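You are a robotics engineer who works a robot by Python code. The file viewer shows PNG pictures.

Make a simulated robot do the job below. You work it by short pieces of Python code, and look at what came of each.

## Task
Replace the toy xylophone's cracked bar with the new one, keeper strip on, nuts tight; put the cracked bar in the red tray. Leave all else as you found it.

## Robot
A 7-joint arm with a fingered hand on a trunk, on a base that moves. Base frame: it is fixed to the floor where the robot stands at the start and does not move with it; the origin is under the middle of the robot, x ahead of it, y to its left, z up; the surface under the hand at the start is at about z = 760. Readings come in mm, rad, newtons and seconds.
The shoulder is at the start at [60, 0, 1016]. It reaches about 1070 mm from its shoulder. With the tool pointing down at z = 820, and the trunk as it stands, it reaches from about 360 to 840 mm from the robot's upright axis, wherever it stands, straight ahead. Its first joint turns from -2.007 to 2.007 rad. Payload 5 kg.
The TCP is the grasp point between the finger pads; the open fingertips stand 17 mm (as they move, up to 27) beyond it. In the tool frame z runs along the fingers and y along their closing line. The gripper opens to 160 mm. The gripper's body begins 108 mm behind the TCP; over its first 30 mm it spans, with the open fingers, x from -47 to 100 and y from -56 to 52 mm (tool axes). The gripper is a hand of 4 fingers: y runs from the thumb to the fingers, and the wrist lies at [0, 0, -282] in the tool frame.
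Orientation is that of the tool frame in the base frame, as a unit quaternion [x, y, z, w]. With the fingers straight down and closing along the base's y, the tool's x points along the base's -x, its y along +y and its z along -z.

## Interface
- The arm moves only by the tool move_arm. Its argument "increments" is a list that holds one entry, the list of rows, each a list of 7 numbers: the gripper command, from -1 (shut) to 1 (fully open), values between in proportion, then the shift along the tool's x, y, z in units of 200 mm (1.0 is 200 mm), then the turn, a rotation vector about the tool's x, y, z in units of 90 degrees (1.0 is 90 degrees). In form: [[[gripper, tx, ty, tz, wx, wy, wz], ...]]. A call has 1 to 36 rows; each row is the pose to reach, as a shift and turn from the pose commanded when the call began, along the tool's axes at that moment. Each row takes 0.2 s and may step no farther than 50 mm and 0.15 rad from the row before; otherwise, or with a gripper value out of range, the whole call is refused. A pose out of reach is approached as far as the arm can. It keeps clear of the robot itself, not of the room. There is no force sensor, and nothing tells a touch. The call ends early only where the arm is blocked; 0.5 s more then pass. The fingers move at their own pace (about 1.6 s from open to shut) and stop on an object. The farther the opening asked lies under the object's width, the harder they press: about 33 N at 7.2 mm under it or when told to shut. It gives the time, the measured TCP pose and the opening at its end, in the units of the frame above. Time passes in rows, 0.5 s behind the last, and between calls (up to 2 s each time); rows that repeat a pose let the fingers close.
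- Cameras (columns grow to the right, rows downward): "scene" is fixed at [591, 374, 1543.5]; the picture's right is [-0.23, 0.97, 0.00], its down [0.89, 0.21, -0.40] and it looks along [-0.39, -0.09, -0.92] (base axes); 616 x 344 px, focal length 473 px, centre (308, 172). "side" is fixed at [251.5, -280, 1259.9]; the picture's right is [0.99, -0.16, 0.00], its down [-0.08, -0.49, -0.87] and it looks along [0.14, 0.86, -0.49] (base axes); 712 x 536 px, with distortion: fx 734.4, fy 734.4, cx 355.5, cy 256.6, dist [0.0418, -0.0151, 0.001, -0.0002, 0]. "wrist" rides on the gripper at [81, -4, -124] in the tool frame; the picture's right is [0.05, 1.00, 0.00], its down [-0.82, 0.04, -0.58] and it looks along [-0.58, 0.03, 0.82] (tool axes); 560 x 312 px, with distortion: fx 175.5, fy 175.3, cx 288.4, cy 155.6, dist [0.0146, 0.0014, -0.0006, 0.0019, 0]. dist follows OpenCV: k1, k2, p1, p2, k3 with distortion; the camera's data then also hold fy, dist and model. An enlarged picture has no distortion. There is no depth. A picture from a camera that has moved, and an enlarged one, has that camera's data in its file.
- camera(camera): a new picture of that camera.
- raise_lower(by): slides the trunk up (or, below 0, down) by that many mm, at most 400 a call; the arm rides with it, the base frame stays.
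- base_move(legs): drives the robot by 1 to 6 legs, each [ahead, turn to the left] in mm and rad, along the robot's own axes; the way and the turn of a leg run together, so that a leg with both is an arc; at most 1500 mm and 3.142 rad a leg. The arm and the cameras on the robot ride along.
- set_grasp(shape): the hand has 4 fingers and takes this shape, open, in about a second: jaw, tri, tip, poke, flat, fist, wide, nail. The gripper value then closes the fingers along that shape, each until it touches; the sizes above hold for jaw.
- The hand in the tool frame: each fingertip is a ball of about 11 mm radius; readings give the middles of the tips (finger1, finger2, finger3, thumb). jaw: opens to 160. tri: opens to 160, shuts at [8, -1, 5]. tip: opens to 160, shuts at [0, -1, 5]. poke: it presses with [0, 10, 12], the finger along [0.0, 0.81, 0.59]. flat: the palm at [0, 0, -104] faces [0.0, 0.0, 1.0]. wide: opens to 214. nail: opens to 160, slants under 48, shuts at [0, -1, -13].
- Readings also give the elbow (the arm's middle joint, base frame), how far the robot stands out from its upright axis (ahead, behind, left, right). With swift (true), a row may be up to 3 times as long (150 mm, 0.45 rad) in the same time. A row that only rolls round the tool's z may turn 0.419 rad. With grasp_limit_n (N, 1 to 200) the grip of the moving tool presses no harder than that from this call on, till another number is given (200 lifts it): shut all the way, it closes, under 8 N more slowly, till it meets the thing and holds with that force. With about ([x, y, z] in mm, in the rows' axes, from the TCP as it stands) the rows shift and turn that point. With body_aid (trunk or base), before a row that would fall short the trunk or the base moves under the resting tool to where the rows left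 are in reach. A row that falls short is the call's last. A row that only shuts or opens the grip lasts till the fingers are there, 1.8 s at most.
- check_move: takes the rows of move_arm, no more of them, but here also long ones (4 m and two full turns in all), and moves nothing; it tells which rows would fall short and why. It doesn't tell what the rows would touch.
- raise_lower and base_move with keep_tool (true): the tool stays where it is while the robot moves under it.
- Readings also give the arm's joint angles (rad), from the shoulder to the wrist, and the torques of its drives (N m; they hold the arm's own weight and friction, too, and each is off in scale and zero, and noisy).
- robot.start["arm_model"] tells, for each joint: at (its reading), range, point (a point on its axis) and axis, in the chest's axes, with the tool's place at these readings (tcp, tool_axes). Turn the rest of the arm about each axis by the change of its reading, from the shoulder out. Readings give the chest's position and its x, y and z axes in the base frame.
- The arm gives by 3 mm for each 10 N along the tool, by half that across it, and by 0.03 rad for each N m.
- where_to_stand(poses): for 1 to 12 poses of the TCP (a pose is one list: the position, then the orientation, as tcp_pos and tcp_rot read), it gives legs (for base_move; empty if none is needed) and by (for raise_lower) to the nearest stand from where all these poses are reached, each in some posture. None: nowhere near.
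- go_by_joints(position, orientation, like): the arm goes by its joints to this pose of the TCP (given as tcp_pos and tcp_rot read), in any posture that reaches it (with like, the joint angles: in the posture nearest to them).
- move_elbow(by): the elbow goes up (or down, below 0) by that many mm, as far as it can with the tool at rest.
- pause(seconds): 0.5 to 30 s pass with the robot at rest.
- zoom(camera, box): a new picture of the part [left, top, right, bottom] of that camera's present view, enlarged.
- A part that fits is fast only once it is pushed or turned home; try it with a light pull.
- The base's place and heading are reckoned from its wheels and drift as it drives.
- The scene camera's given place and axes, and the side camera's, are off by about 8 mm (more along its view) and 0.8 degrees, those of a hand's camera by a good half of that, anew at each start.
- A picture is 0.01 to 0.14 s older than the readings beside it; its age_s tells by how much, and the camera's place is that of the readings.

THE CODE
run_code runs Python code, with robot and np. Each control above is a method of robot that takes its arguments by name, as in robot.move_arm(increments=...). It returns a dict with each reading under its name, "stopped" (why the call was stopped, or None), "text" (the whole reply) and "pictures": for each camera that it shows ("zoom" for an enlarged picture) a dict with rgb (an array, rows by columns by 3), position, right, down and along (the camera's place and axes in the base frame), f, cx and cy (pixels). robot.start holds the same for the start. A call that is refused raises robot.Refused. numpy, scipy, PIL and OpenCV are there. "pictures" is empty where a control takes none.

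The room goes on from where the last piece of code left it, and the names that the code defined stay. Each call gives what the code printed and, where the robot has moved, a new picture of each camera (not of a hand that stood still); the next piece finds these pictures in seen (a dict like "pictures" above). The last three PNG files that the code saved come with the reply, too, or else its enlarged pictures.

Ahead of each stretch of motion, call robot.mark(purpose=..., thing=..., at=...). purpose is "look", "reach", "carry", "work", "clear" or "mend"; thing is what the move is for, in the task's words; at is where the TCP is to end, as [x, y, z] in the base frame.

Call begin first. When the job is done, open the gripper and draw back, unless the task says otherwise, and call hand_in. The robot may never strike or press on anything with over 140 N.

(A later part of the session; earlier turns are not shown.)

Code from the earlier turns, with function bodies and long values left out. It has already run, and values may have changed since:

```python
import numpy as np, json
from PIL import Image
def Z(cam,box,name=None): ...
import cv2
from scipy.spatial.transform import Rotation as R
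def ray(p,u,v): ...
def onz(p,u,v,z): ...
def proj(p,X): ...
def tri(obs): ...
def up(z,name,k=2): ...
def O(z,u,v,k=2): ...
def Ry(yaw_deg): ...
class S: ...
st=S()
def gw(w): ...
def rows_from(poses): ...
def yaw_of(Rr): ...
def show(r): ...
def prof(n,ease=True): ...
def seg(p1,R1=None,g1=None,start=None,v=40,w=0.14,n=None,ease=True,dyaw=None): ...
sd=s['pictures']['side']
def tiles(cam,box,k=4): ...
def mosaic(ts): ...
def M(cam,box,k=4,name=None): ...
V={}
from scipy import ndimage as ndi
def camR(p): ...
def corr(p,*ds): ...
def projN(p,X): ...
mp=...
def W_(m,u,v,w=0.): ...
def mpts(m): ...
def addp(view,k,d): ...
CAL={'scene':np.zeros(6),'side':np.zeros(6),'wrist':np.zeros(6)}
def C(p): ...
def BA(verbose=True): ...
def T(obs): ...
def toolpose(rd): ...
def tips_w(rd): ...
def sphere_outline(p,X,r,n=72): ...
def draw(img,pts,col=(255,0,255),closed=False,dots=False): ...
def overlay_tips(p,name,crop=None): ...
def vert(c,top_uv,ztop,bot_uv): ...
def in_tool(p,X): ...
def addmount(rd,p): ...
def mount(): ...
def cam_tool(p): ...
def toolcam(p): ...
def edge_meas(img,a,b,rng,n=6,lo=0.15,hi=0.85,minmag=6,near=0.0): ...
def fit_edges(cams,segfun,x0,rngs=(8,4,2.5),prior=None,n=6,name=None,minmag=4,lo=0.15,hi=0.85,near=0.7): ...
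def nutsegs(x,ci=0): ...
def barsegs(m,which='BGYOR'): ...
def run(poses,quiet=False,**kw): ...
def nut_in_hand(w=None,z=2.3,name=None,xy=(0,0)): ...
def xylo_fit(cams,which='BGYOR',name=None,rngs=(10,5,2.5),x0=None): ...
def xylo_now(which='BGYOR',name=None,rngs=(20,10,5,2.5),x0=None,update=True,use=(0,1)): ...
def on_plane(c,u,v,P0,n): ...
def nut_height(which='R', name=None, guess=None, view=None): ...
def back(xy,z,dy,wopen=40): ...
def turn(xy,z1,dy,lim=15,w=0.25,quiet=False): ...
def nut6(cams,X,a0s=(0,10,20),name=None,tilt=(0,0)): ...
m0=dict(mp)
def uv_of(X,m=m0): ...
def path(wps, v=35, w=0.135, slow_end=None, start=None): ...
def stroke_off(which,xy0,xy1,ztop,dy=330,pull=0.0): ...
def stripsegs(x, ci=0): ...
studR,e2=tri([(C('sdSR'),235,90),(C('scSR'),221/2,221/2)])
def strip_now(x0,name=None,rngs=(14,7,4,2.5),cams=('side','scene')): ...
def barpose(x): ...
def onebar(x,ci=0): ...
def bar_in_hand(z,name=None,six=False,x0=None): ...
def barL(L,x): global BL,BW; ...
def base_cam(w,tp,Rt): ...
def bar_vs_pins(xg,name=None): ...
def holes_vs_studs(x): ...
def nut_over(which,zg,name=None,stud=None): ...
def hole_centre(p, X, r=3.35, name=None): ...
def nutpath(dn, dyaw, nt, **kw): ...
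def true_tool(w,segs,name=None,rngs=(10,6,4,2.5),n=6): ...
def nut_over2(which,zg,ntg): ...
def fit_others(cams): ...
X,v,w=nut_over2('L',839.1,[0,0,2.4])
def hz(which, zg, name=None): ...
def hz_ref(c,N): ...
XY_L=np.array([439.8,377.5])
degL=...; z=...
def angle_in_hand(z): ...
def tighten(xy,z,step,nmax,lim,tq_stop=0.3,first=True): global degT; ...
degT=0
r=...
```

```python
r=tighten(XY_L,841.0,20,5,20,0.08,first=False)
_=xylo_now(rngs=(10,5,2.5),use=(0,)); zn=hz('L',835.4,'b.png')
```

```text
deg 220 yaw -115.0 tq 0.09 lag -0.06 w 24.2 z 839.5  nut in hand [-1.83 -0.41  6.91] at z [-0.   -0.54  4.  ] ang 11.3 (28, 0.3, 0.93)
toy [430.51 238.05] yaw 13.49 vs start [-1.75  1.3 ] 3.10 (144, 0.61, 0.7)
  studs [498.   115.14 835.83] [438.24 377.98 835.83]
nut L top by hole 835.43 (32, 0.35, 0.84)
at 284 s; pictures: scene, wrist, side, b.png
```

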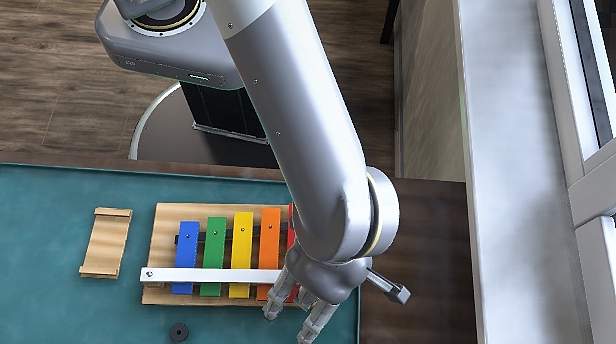

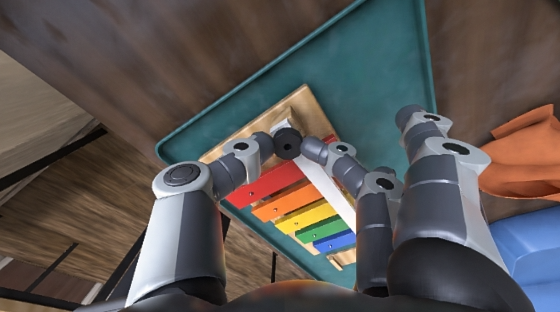

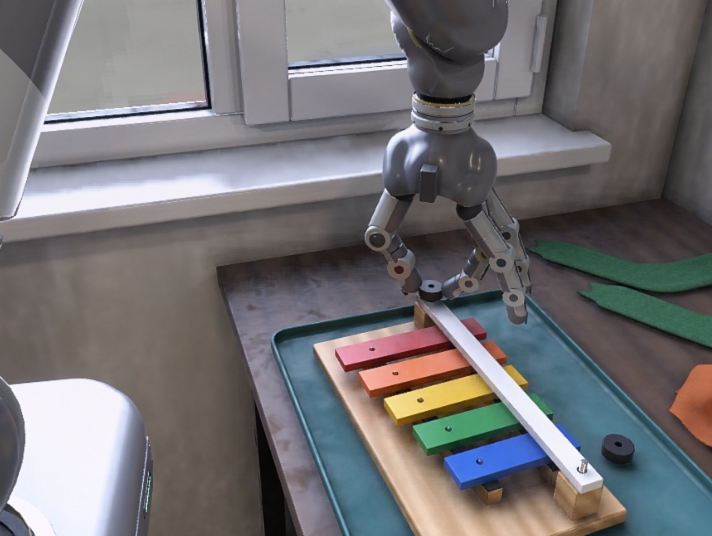

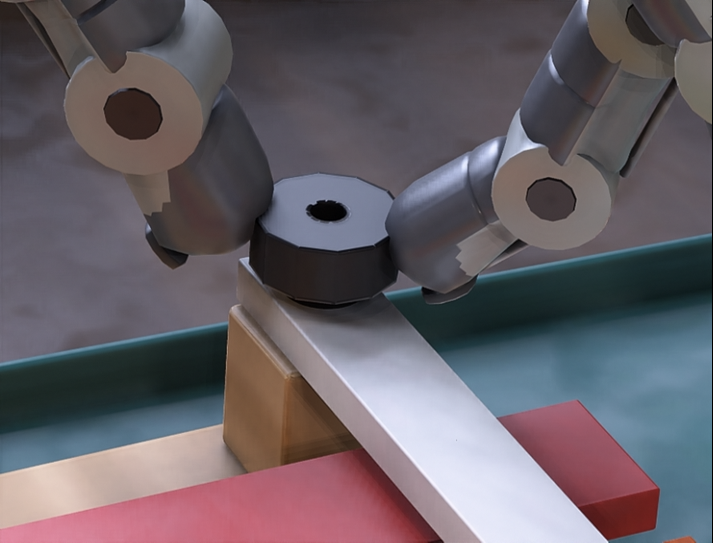

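```python
def tighten2(xy,z,step,nmax,lim,tq_stop,a_ref):
    global degT
    for i in range(nmax):
        r=run(seg([*xy,z],dyaw=-step,w=0.1,ease=False),grasp_limit_n=lim,quiet=True); degT+=step
        lag=(yaw_of(st.ct[1])-yaw_of(st.R)+180)%360-180
        print('deg',degT,'yaw %.1f'%yaw_of(st.R),'tq',r['joint torques'][-1],'lag %.2f'%lag,'w',r['gripper_width'],'z',r['tcp_pos'][2],end='  ')
        a,x=angle_in_hand(4)
        if r['joint torques'][-1]>tq_stop or abs((a-a_ref+15)%30-15)>4.5 or r['gripper_width']<22: break
    return r
r=tighten2(XY_L,841.0,10,4,28,0.35,12)
_=xylo_now(rngs=(10,5,2.5),use=(0,)); w=M('wrist',[235,110,345,185],6,'a.png')
```

```text
deg 230 yaw -125.0 tq 0.08 lag 0.26 w 23.9 z 839.9  nut in hand [-1.28 -0.38  6.94] at z [ 0.56 -0.51  4.  ] ang 11.0 (27, 0.38, 0.96)
deg 240 yaw -135.0 tq 0.08 lag 0.25 w 23.9 z 839.9  nut in hand [ 0.67 -0.37  4.28] at z [ 0.85 -0.38  4.  ] ang 10.5 (27, 0.09, 0.96)
deg 250 yaw -145.0 tq 0.14 lag 0.37 w 23.9 z 839.8  nut in hand [-1.58 -0.28  7.19] at z [ 0.42 -0.42  4.  ] ang 7.7 (28, 0.22, 0.96)
deg 260 yaw -155.0 tq 0.22 lag 0.67 w 23.9 z 839.9  nut in hand [-1.66 -0.28  7.27] at z [ 0.39 -0.43  4.  ] ang 6.4 (27, 0.16, 1.0)
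toy [430.76 237.74] yaw 13.32 vs start [-1.49  0.99] 2.94 (143, 0.52, 0.78)
  studs [497.89 114.64 835.83] [438.9  377.65 835.83]
at 288 s; pictures: scene, wrist, side, a.png
```

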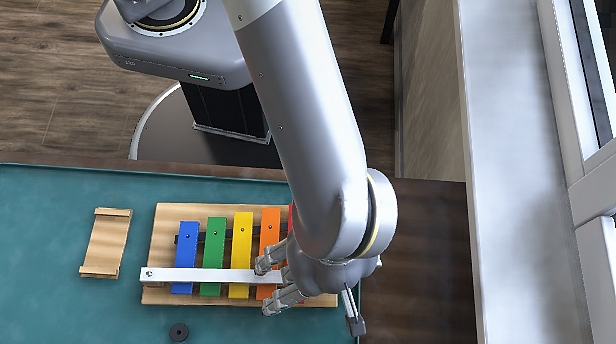

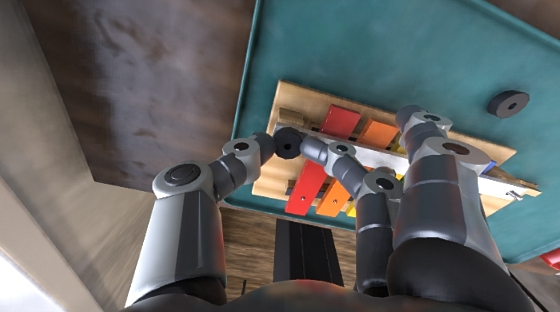

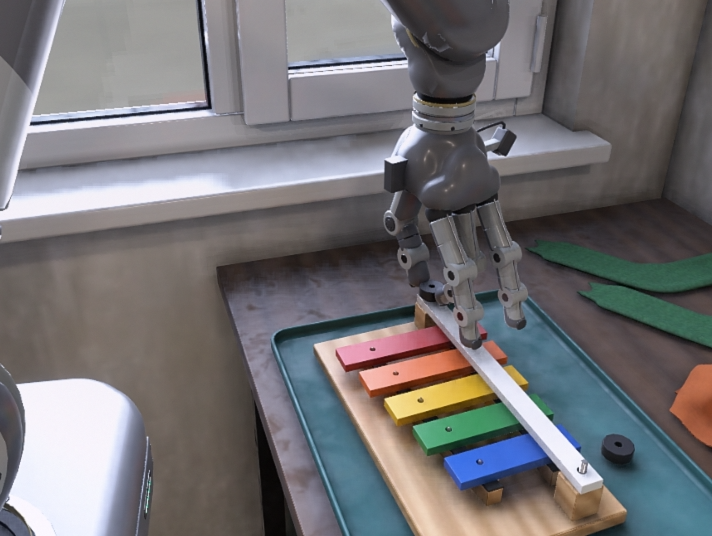

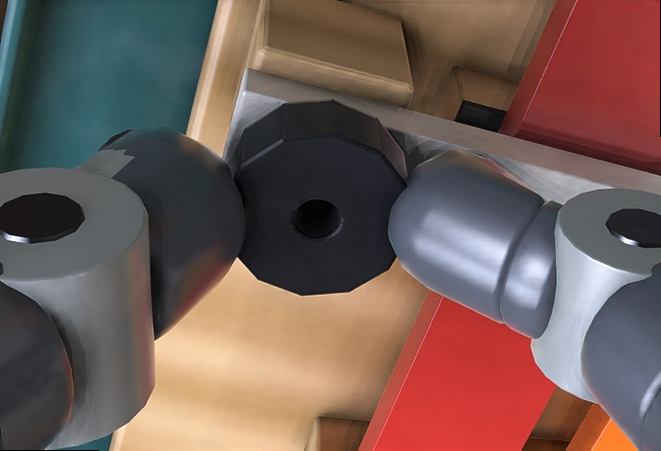

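```python
for i in range(3):
    r=run(seg([*XY_L,841.0],dyaw=-8,w=0.08,ease=False),grasp_limit_n=33,quiet=True); degT+=8
    lag=(yaw_of(st.ct[1])-yaw_of(st.R)+180)%360-180
    print('deg',degT,'yaw %.1f'%yaw_of(st.R),'tq',r['joint torques'][-1],'lag %.2f'%lag,'w',r['gripper_width'],'z',r['tcp_pos'][2],end='  ')
    a,x=angle_in_hand(4); y0=mp['yaw']; _=xylo_now(rngs=(14,8,4,2.5),use=(0,))
    if r['joint torques'][-1]>0.45 or np.degrees(y0-mp['yaw'])>1.0 or a<1.5 or a>20 or r['gripper_width']<22: break
w=M('wrist',[235,110,345,185],6,'a.png')
```

```text
deg 268 yaw -163.0 tq 0.27 lag 0.78 w 23.9 z 840.0  nut in hand [ 1.05 -0.34  3.89] at z [ 0.98 -0.33  4.  ] ang 5.5 (26, 0.21, 0.92)
toy [430.76 237.76] yaw 13.32 vs start [-1.49  1.01] 2.93 (143, 0.54, 0.72)
  studs [497.89 114.65 835.83] [438.91 377.66 835.83]
deg 276 yaw -171.0 tq 0.08 lag 0.24 w 23.9 z 841.3  nut in hand [1.73 0.24 5.67] at z [2.74 0.16 4.  ] ang 4.8 (12, 0.44, 0.92)
toy [431.37 237.65] yaw 12.79 vs start [-0.88  0.9 ] 2.40 (142, 0.56, 0.66)
  studs [497.35 113.93 835.83] [440.81 377.48 835.83]
deg 284 yaw -179.0 tq 0.12 lag 0.25 w 23.9 z 840.8  nut in hand [0.74 1.72 4.24] at z [0.89 1.71 4.  ] ang 7.7 (8, 0.09, 0.88)
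toy [431.64 237.77] yaw 12.65 vs start [-0.62  1.02] 2.27 (135, 0.58, 0.68)
  studs [497.34 113.89 835.83] [441.4  377.57 835.83]
at 291 s; pictures: scene, wrist, side, a.png
```

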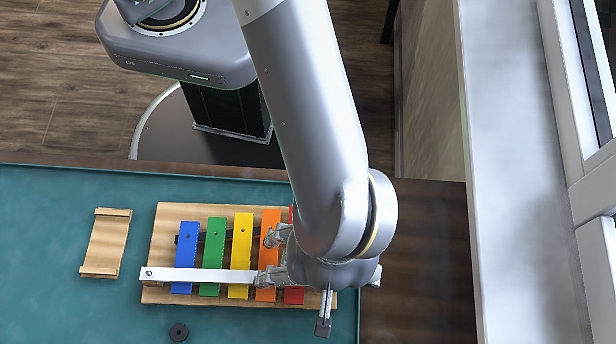

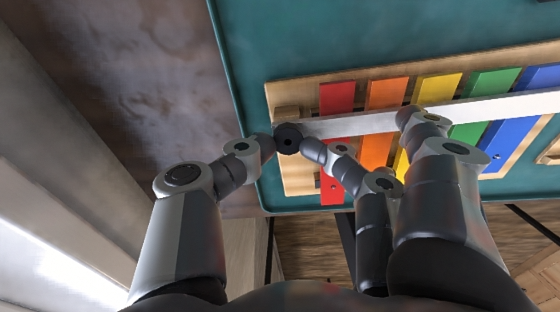

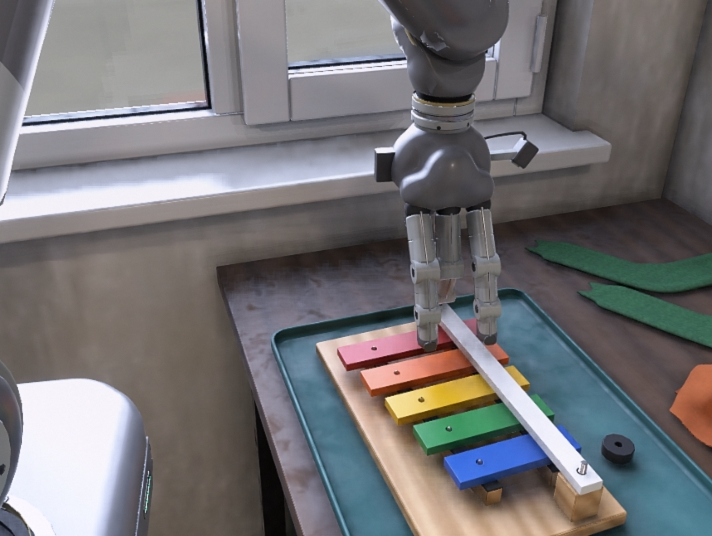

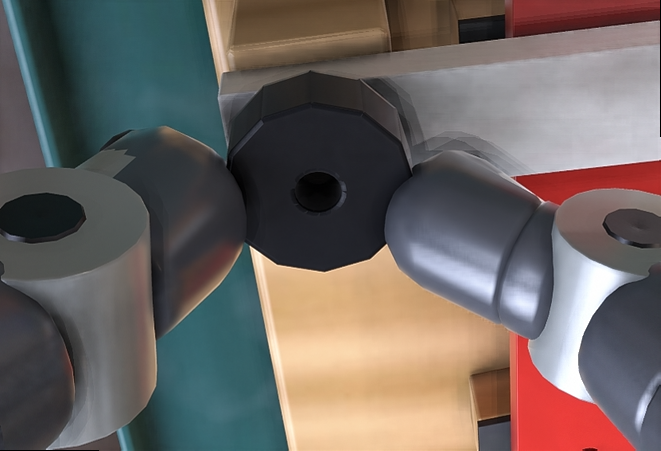

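```python
robot.mark(purpose='work',thing='left nut',at=[441,377.5,838])
P=[(gw(40),st.p,st.R)]
P+=seg([442.8,377.3,842],dyaw=80,start=P[-1],w=0.35,ease=False); P+=seg([442.8,377.3,839.2],dyaw=30.4,start=P[-1],w=0.14,ease=False)
r=run(P)
_=xylo_now(rngs=(14,8,4,2.5),use=(0,))
zt=(r['tcp_pos'][2]+st.ct[0][2])/2-835.6
x=nut_in_hand(z=zt,name='a.png'); zn=hz('L',835.4,'b.png')
```

```text
t 294.4 pos [440.9, 378.6, 837.9] yaw -68.49 zaxis [-0.0001 -0.0072 -1.    ] w 39.9 stopped None
   cmd [442.8 377.3 839.2] yaw -68.60 q [-0.717, 0.475, 0.082, 1.796, -0.33, 1.025, 0.178] tq [-0.73, -34.21, 0.39, -13.83, -0.03, -0.19, 0.0]
   tips [[29.8, 122.9, -14.2], [0.6, 30.8, 6.9], [-30.4, 123.0, -13.5], [-0.6, -32.6, 3.8]]
   by cam [441.2  377.71 838.26] yaw -68.58 z [ 0.0017 -0.0066 -1.    ]
toy [431.84 237.87] yaw 12.48 vs start [-0.41  1.12] 2.09 (144, 0.54, 0.68)
  studs [497.15 113.8  835.83] [442.04 377.65 835.83]
nut in hand [-0.5   0.7   1.63] at z [-1.04  0.75  2.48] ang 12.6 (36, 0.24, 1.0)
nut L top by hole 835.56 (32, 0.31, 0.91)
at 294 s; pictures: scene, wrist, side, a.png, b.png
```

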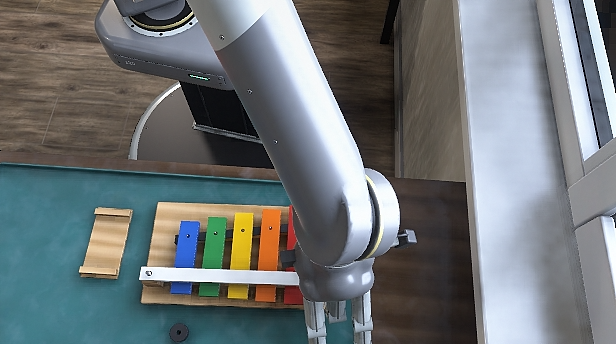

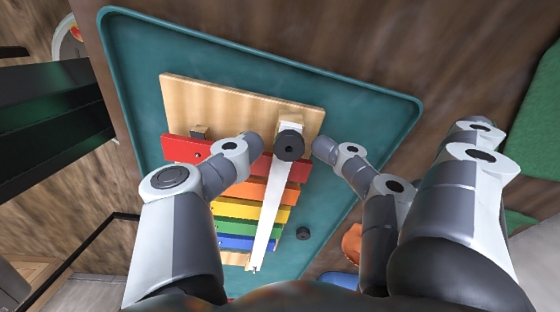

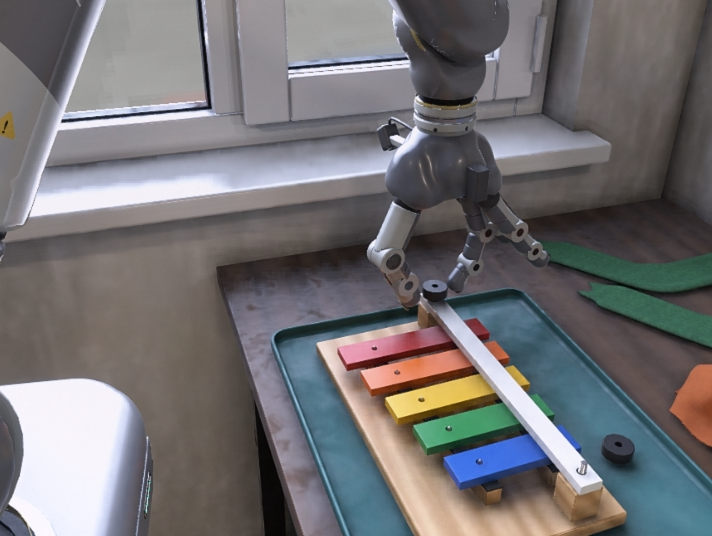

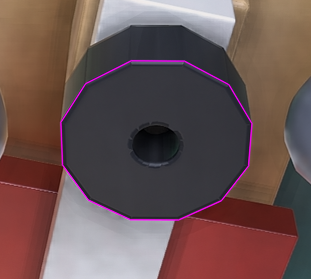

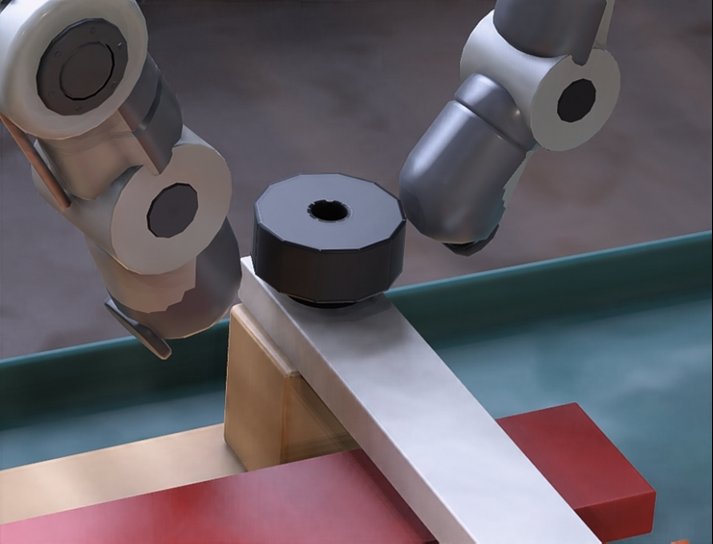

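```python
p=st.p+st.R.apply([-0.9,0.9,2.6]); Rn=R.from_rotvec([0,0,np.radians(6)])*st.R
r=run([(gw(40),p,Rn),(gw(16),p,Rn)],grasp_limit_n=33,quiet=True); print(r['gripper_width'],r['joint torques'][-1],r['tcp_pos']); x=nut_in_hand(z=0)
def final_tighten(n,step=7,tq_stop=0.5):
    for i in range(n):
        r=run(seg(st.p,dyaw=-step,w=0.07,ease=False),quiet=True)
        lag=(yaw_of(st.ct[1])-yaw_of(st.R)+180)%360-180
        print('yaw %.1f'%yaw_of(st.R),'tq',r['joint torques'][-1],'lag %.2f'%lag,'w',r['gripper_width'],'z',r['tcp_pos'][2],end='  ')
        a,x=angle_in_hand(0); y0=mp['yaw']; _=xylo_now(rngs=(20,12,6,2.5),use=(0,))
        if r['joint torques'][-1]>tq_stop or np.degrees(y0-mp['yaw'])>1.0 or a<6 or a>25 or r['gripper_width']<22: break
final_tighten(4)
w=M('wrist',[235,110,345,185],6,'a.png')
```

```text
25.1 -0.02 [443.4, 378.2, 836.1]
nut in hand [ 0.47 -0.8  -1.01] at z [-0.19 -0.75  0.  ] ang 17.8 (29, 0.24, 1.0)
yaw -69.6 tq 0.14 lag 0.52 w 25.1 z 836.2  nut in hand [ 0.39 -0.89 -0.8 ] at z [-0.12 -0.86  0.  ] ang 12.3 (29, 0.17, 1.0)
toy [431.84 237.89] yaw 12.48 vs start [-0.42  1.13] 2.10 (144, 0.54, 0.73)
  studs [497.16 113.81 835.83] [442.02 377.66 835.83]
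yaw -76.6 tq 0.32 lag 0.87 w 25.0 z 836.3  nut in hand [ 0.17 -0.67 -0.65] at z [-0.25 -0.64  0.  ] ang 8.4 (29, 0.17, 0.97)
toy [431.88 237.92] yaw 12.41 vs start [-0.38  1.16] 2.03 (144, 0.51, 0.69)
  studs [497.05 113.77 835.83] [442.22 377.67 835.83]
yaw -83.6 tq 0.32 lag 0.67 w 25.0 z 836.1  nut in hand [ 0.55 -0.73 -0.69] at z [ 0.1 -0.7  0. ] ang 6.4 (29, 0.17, 0.97)
toy [431.93 237.8 ] yaw 12.29 vs start [-0.32  1.05] 1.91 (144, 0.55, 0.73)
  studs [496.84 113.51 835.83] [442.58 377.54 835.83]
yaw -90.6 tq 0.41 lag 0.87 w 24.5 z 835.6  nut in hand [ 0.05 -0.47 -0.32] at z [-0.16 -0.45  0.  ] ang 3.5 (28, 0.04, 0.96)
toy [431.95 237.24] yaw 11.91 vs start [-0.3   0.49] 1.53 (142, 0.6, 0.74)
  studs [496.04 112.53 835.83] [443.52 376.91 835.83]
at 299 s; pictures: scene, wrist, side, a.png
```

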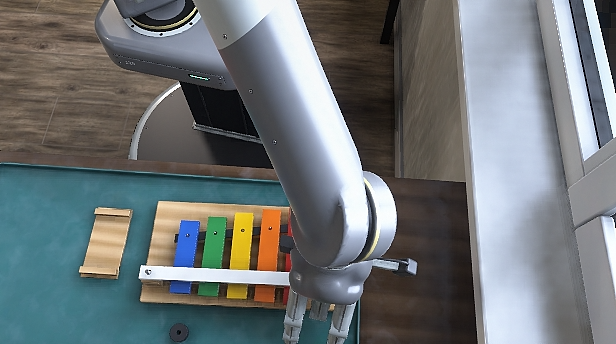

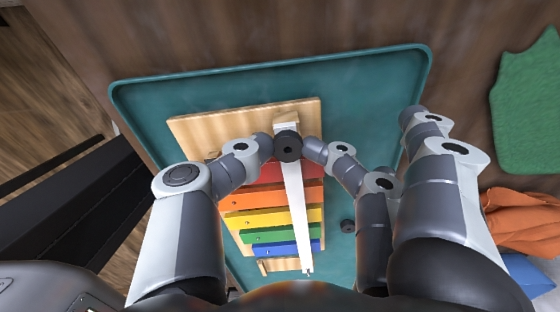

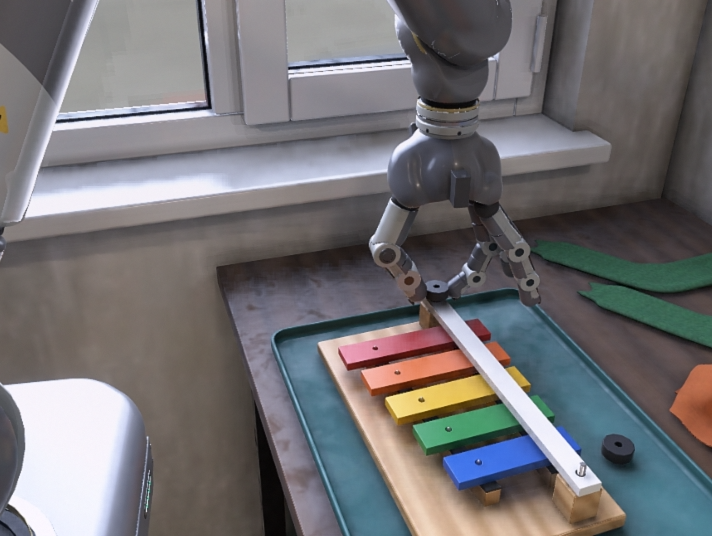

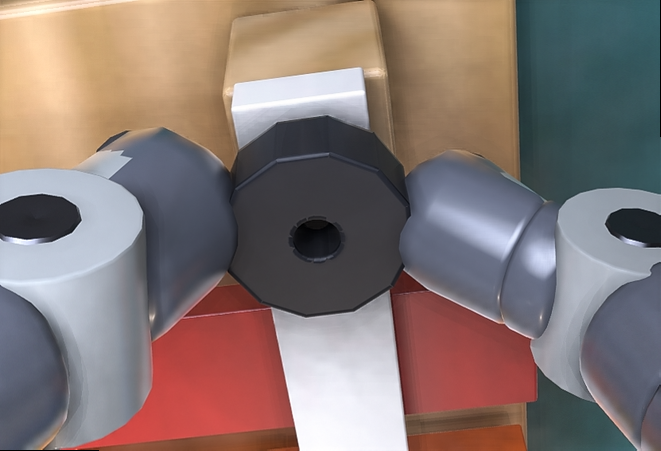

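```python
robot.mark(purpose='clear',thing='left nut',at=[445,372,868])
r=run([(gw(40),st.p,st.R)],quiet=True)
robot.mark(purpose='reach',thing='right nut',at=[566,177,783])
dy=9.2-yaw_of(st.R)
P=path([(st.p+[0,0,26],0,None),([480,320,874],dy*0.35,None),([560,186,858],dy,None),([566.3,176.4,835],dy,None),([566.3,176.4,797],dy,None)],v=38,slow_end=0.02)
print(len(P)); r=run(P)
zt=(r['tcp_pos'][2]+st.ct[0][2])/2
w=M('wrist',[240,105,335,175],6); x=nut_in_hand(w,z=zt-780.1,name='a.png')
_=xylo_now(rngs=(14,8,4,2.5),use=(0,))
V['sdSR2']=M('side',[545,445,620,505],6); V['scSR2']=M('scene',[125,255,175,295],6)
Image.fromarray(np.hstack([V['sdSR2']['rgb'][:420,:520],cv2.resize(V['scSR2']['rgb'][:210,:260],(520,420),interpolation=cv2.INTER_CUBIC)])).save('b.png')
```

```text
17
t 304.2 pos [563.8, 175.7, 797.7] yaw 9.29 zaxis [-0.0055 -0.0065 -1.    ] w 40.2 stopped None
   cmd [566.3 176.4 797. ] yaw 9.20 q [-0.147, 0.541, 0.241, 1.829, -0.422, 0.93, -1.501] tq [-0.68, -35.25, 1.95, -12.16, 0.2, -0.07, 0.01]
   tips [[29.6, 125.5, -15.3], [0.4, 31.0, 5.4], [-29.9, 124.8, -15.3], [-0.7, -32.1, 3.7]]
   by cam [563.28 174.38 797.59] yaw 9.19 z [-0.0031 -0.0056 -1.    ]
nut in hand [-0.94 -1.76 16.94] at z [-1.29 -1.75 17.54] ang 15.5 (36, 0.22, 0.94)
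toy [431.93 237.24] yaw 11.91 vs start [-0.32  0.49] 1.52 (142, 0.55, 0.69)
  studs [496.01 112.52 835.83] [443.52 376.91 835.83]
at 304 s; pictures: scene, wrist, side, a.png, b.png
```

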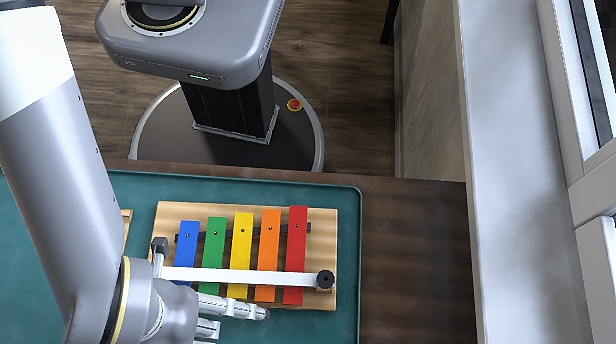

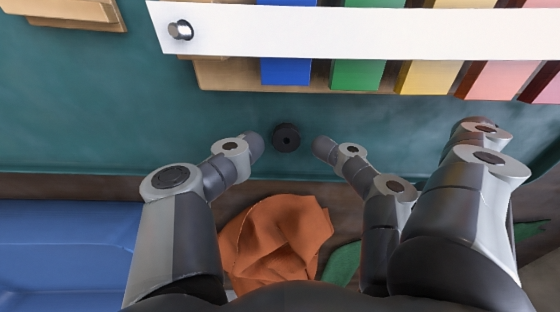

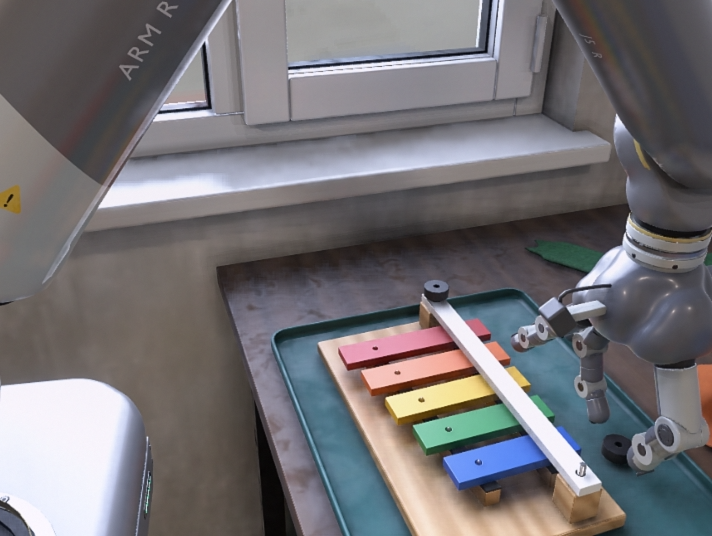

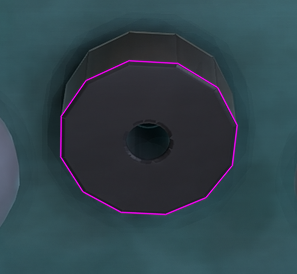

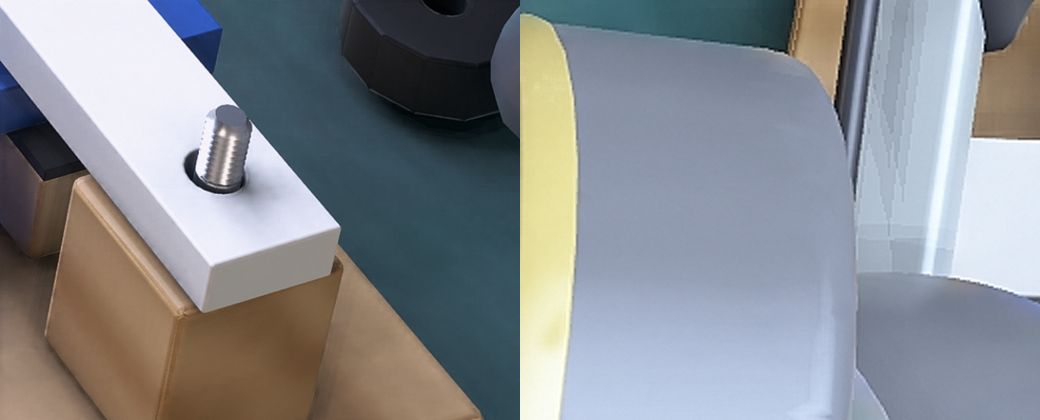

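```python
print('old',onz(C('sdSR'),235,90,830.1)); studR=onz(C('sdSR2'),230,113,830.1)+(studR-onz(C('sdSR'),235,90,830.1)); print('studR',studR)
a=M('side',[325,305,590,505],4); b=M('scene',[160,195,320,312],5)
OB=fit_others([C(a),C(b)])
xY,q=fit_edges([C(a),C(b)],onebar,[mp['x'],mp['y'],806.6,mp['yaw'],0,0],rngs=(8,4,2.5),n=5); print('yellow',xY[:3],np.degrees(xY[3:]),q)
x2,cs=strip_now(np.r_[W_(mp,38.0,0,12.8),mp['yaw']-0.006])
r=run(seg(st.p+st.R.apply([-1.0,-1.3,14.7]),dyaw=-0.4,g1=gw(37),v=7),quiet=True); print(r['tcp_pos'],st.ct[0]); x=nut_in_hand(z=2.7)
r=run([(gw(18),st.p,st.R)],grasp_limit_n=15,quiet=True); print(r['gripper_width'],r['fingertips'])
robot.mark(purpose='carry',thing='right nut',at=[*studR[:2].round(),843])
dy=55-yaw_of(st.R)
P=path([(st.p+[0,0,50],0,None),([548,160,864],dy*0.25,None),([*(studR[:2]+[5,3]),866],dy*0.97,None),([*(studR[:2]+[1.5,0.5]),853],dy,None)],v=30,slow_end=0.01)
print(len(P)); r=run(P)
X,v,w=nut_over2('R',850,[0,-0.5,2.5])
```

```text
old [497.90601536 116.11966568 830.1       ]
studR [495.74449724 112.28099231 830.1       ]
B [  5.2 -87.5] 11.31 (60, 0.24, 0.88)
G [  2.5 -43.8] 11.09 (67, 0.47, 0.85)
O [-2.1 43.4] 10.89 (72, 0.4, 0.92)
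R [-4.8 87.2] 10.88 (74, 0.3, 0.89)
yellow [431.6381606  236.99614097 806.68224944] [11.7646096   0.08587748 -0.15573213] (70, 0.25, 1.0)
strip [468.97 244.56 819.36] [11.22 -0.01 -0.35] (157, 0.07, 0.96)
[564.0, 175.1, 782.8] [565.58578585 174.43514074 782.13260426]
nut in hand [ 0.05 -0.41  2.26] at z [-0.23 -0.39  2.7 ] ang 14.5 (36, 0.27, 0.94)
23.9 [[30.1, 112.7, -4.8], [-1.0, 21.0, 5.5], [-30.1, 113.4, -5.0], [0.1, -22.5, 3.8]]
10
t 309.1 pos [494.9, 114.4, 853.2] yaw 55.03 zaxis [-0.0009  0.0018 -1.    ] w 23.8 stopped None
   cmd [497.2 112.8 853. ] yaw 55.00 q [0.086, 0.283, 0.386, 2.073, -0.396, 0.946, -2.396] tq [-0.9, -26.42, 1.22, -13.14, 0.02, 0.18, 0.01]
   tips [[30.8, 98.9, 3.3], [-1.0, 21.0, 5.5], [-29.7, 95.8, 5.0], [0.3, -23.2, 3.9]]
   by cam [495.13 113.39 853.55] yaw 55.02 z [-0.0004  0.0005 -1.    ]
true tool [495.8  115.22 852.37] yaw 55.12 minus cmd [-1.44  2.44 -0.63] 0.12 (167, 0.34, 0.93)
nut top [495.2 115.4 851.2] [0.4, 0.4] from wrist alone [495.94 115.94 849.87] stud minus nut [ 0.54 -3.12] in tool [0.2  0.6  1.17] (32, 0.18, 1.0) (32, 0.51, 0.66)
at 309 s; pictures: scene, wrist, side, b.png, a.png
```

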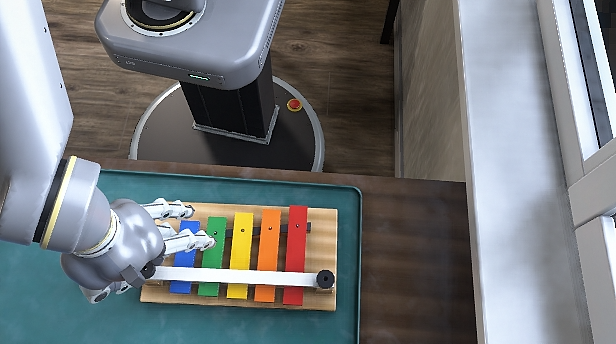

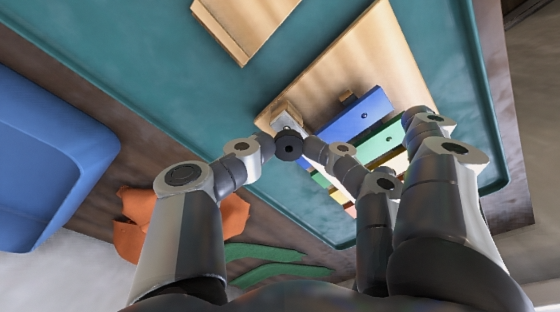

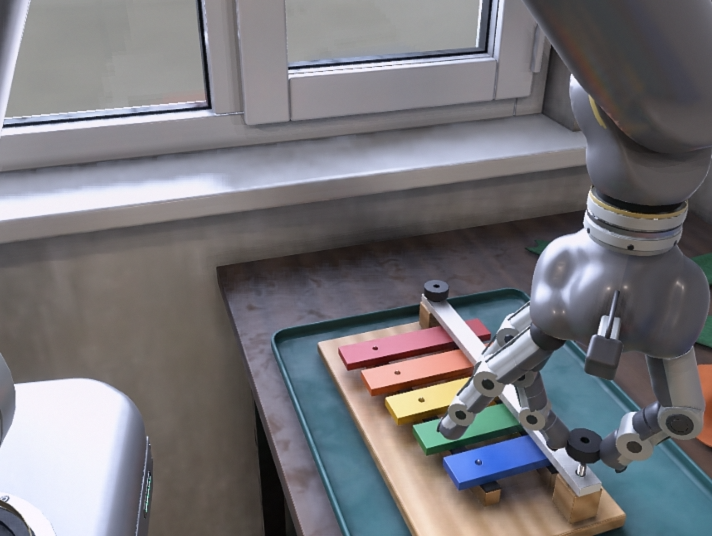

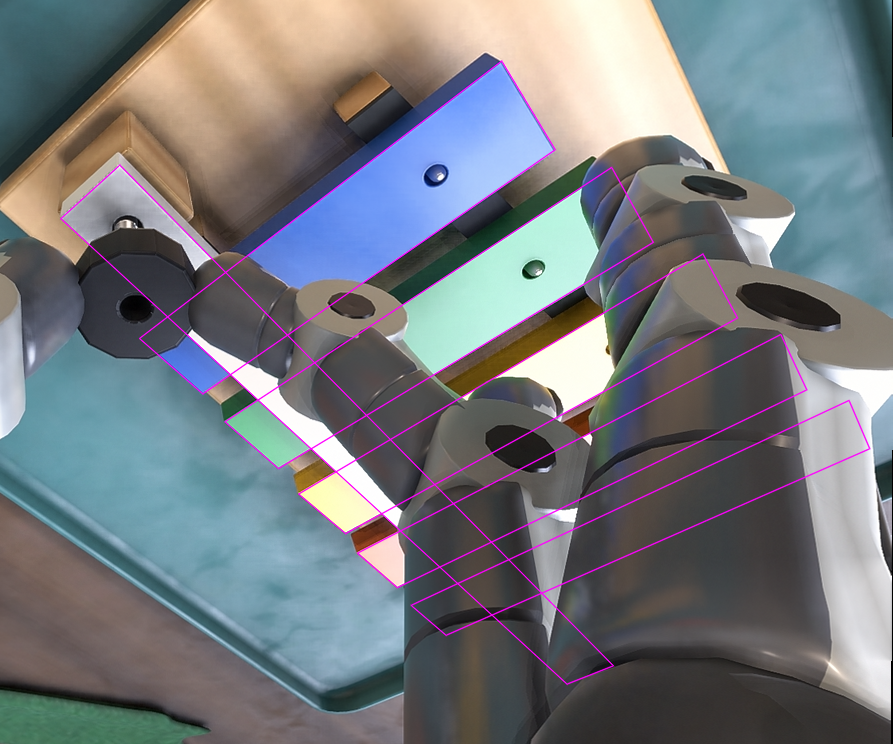

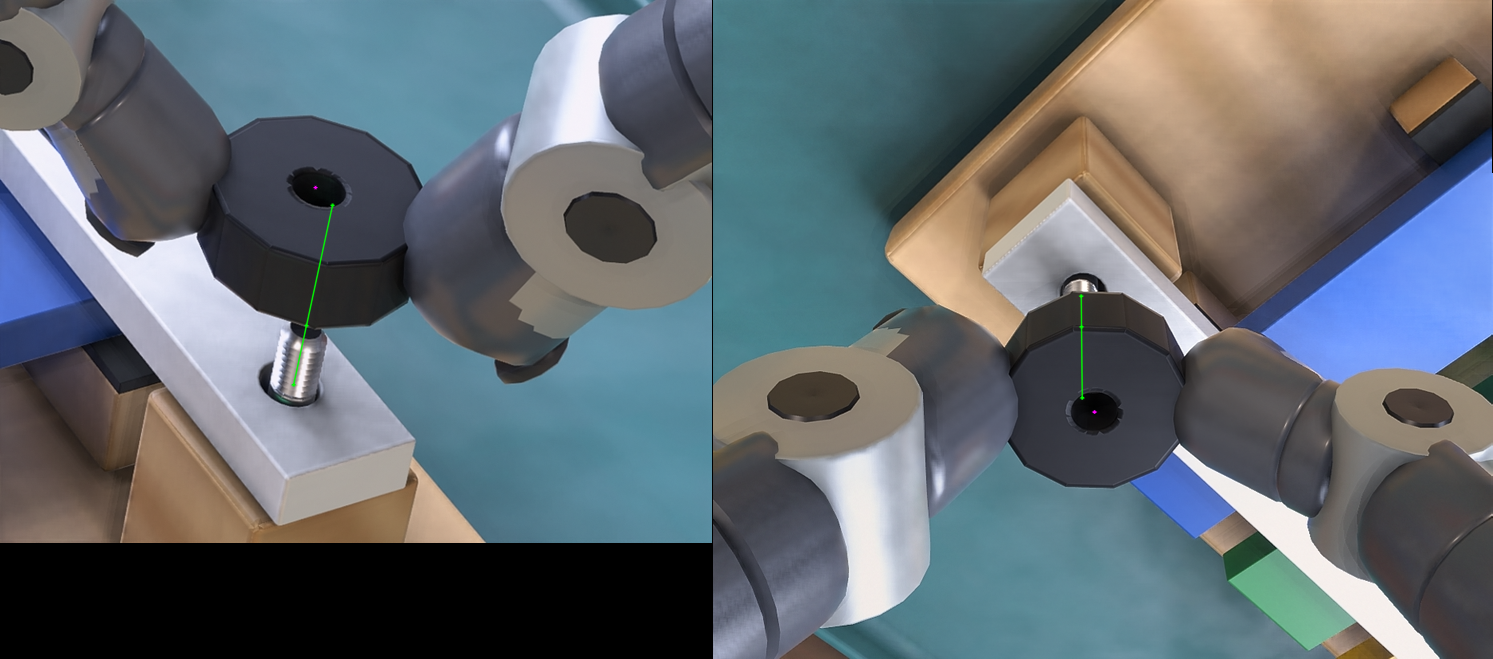

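```python
print(onz(C(v),319,187,849.9))
r=run(seg(st.p+[-0.1,-3.5,-1.0],n=2),quiet=True)
X,v,w=nut_over2('R',849,[-0.6,0.2,2.5])
scv=M('scene',[125,250,175,295],6); c=C(scv); img=scv['rgb'].copy(); draw(img,projN(c,np.array([np.r_[studR[:2],848.9]])),(0,255,0),dots=True); Image.fromarray(img).resize((img.shape[1]*2,img.shape[0]*2),Image.LANCZOS).save('b.png')
```

```text
[496.16620383 116.94823004 849.9       ]
true tool [496.89 112.02 851.13] yaw 54.98 minus cmd [-0.25  2.74 -0.87] -0.02 (159, 0.27, 0.94)
nut top [496.6 112.3 849.6] [0.2, 0.2] from wrist alone [497.02 112.75 848.63] stud minus nut [-0.86 -0.02] in tool [-0.07  0.4   1.53] (32, 0.03, 1.0) (32, 0.23, 0.88)
at 310 s; pictures: scene, wrist, side, a.png, b.png
```

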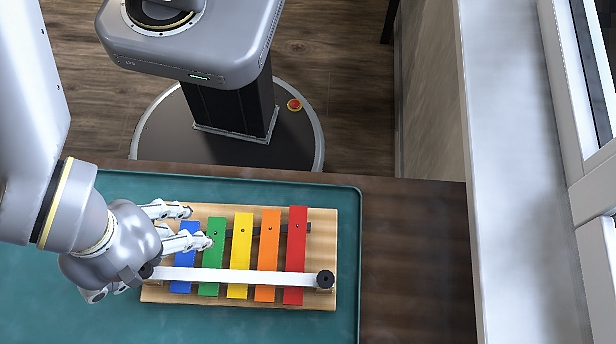

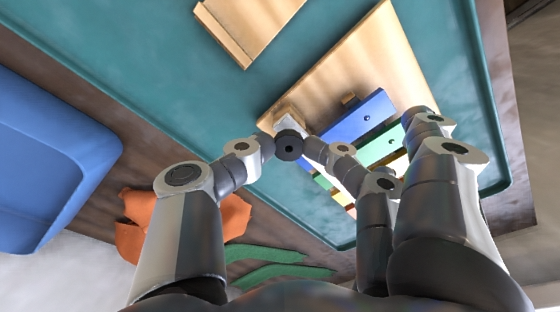

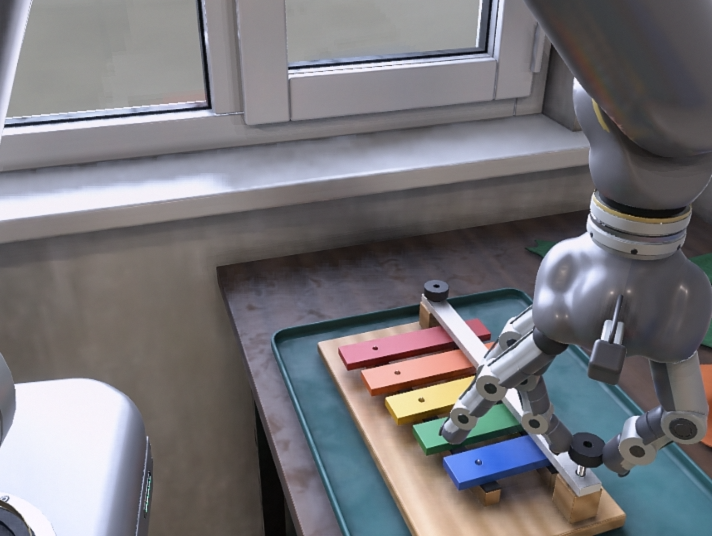

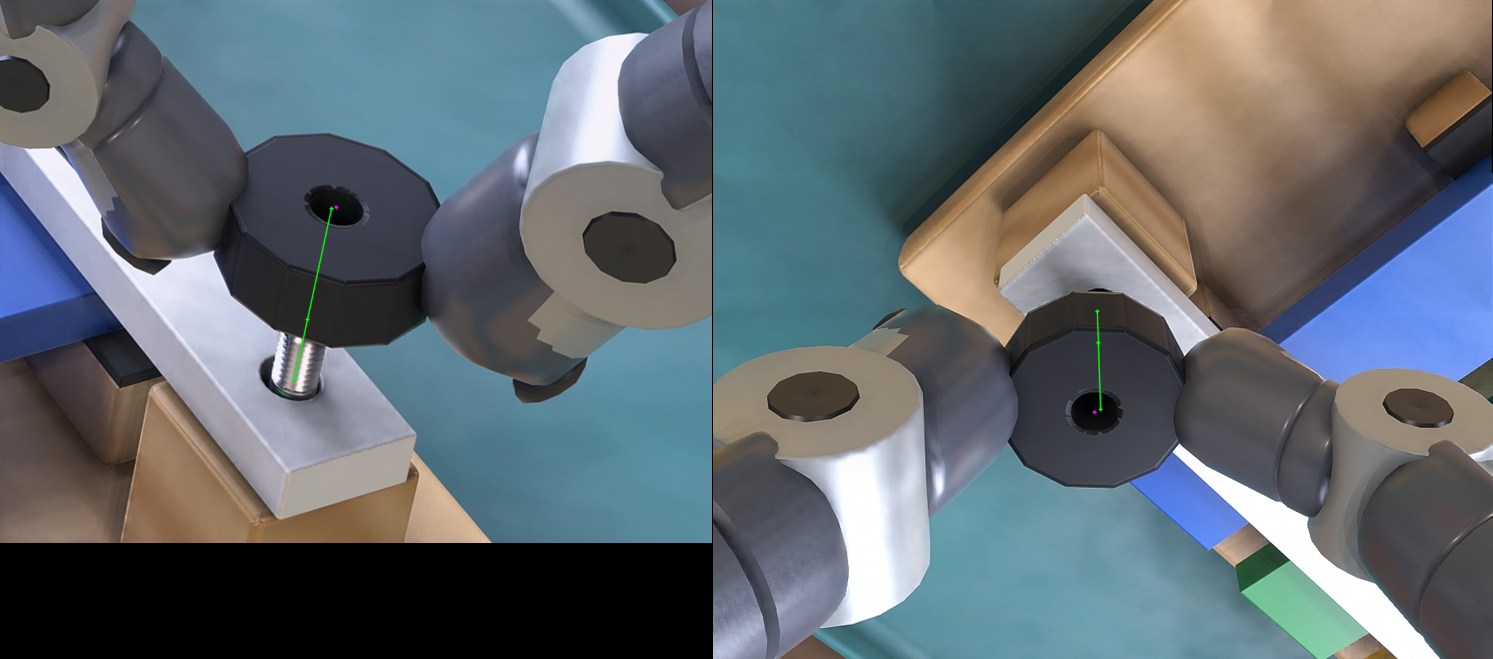

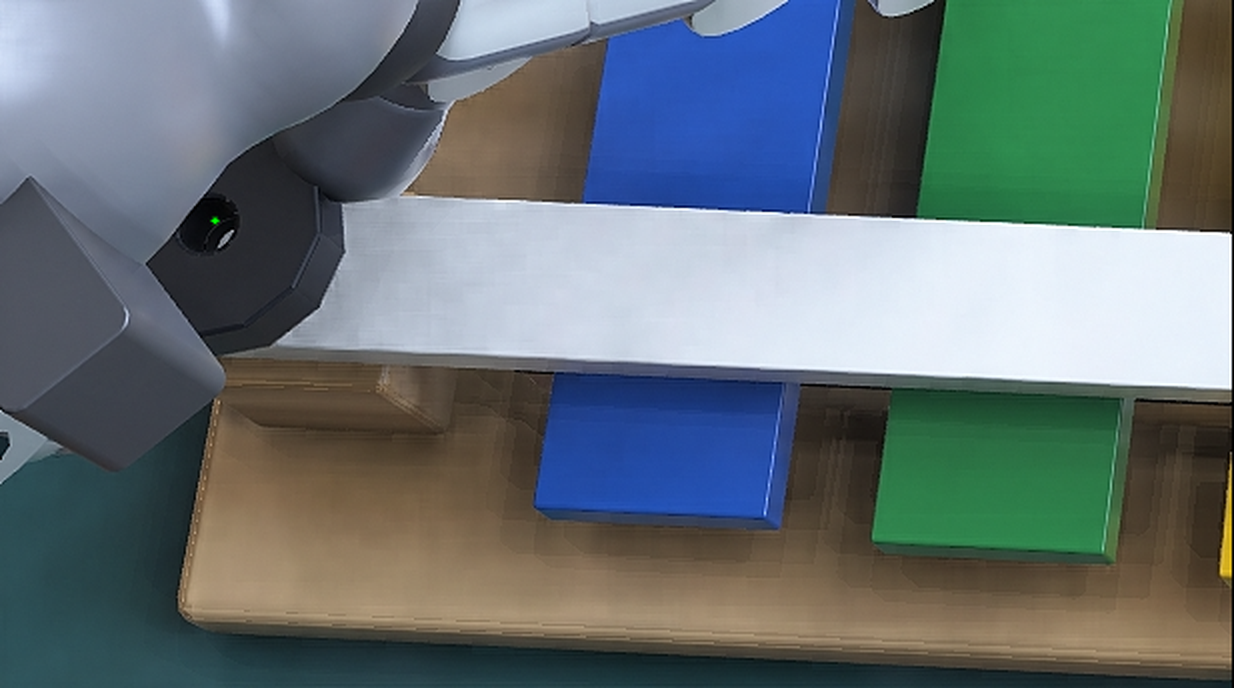

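```python
robot.mark(purpose='work',thing='right nut',at=[*studR[:2].round(),840])
d=[-0.8,0.15]
P=seg(st.p+[*d,-2],n=1); P+=seg(st.p+[*d,-7],start=P[-1],v=1.7,ease=False)
r=run(P,quiet=True)
X,v,w=nut_over2('R',842.5,[-0.3,0.3,1.8])
if X[2]<843.6:
    r=run(seg(st.p+[*((studR-X)[:2]*0.5),839.0-X[2]],n=3),quiet=True)
    X,v,w=nut_over2('R',839.8,[-0.3,0.3,1.8])
```

```text
true tool [495.7  111.34 845.52] yaw 54.94 minus cmd [-0.64  1.91  0.52] -0.06 (163, 0.3, 0.88)
nut top [495.4 112.  843.5] [0.3, 0.3] from wrist alone [495.6  111.69 843.72] stud minus nut [0.34 0.28] in tool [-0.36  0.63  2.01] (32, 0.23, 1.0) (32, 0.17, 0.84)
true tool [496.   111.83 840.66] yaw 54.97 minus cmd [-0.52  2.26  0.16] -0.03 (157, 0.31, 0.88)
nut top [495.7 112.  839.7] [0.1, 0.1] from wrist alone [496.07 112.45 838.86] stud minus nut [0.04 0.28] in tool [0.03 0.34 0.96] (32, 0.25, 1.0) (32, 0.21, 0.88)
at 312 s; pictures: scene, wrist, side, b.png, a.png
```

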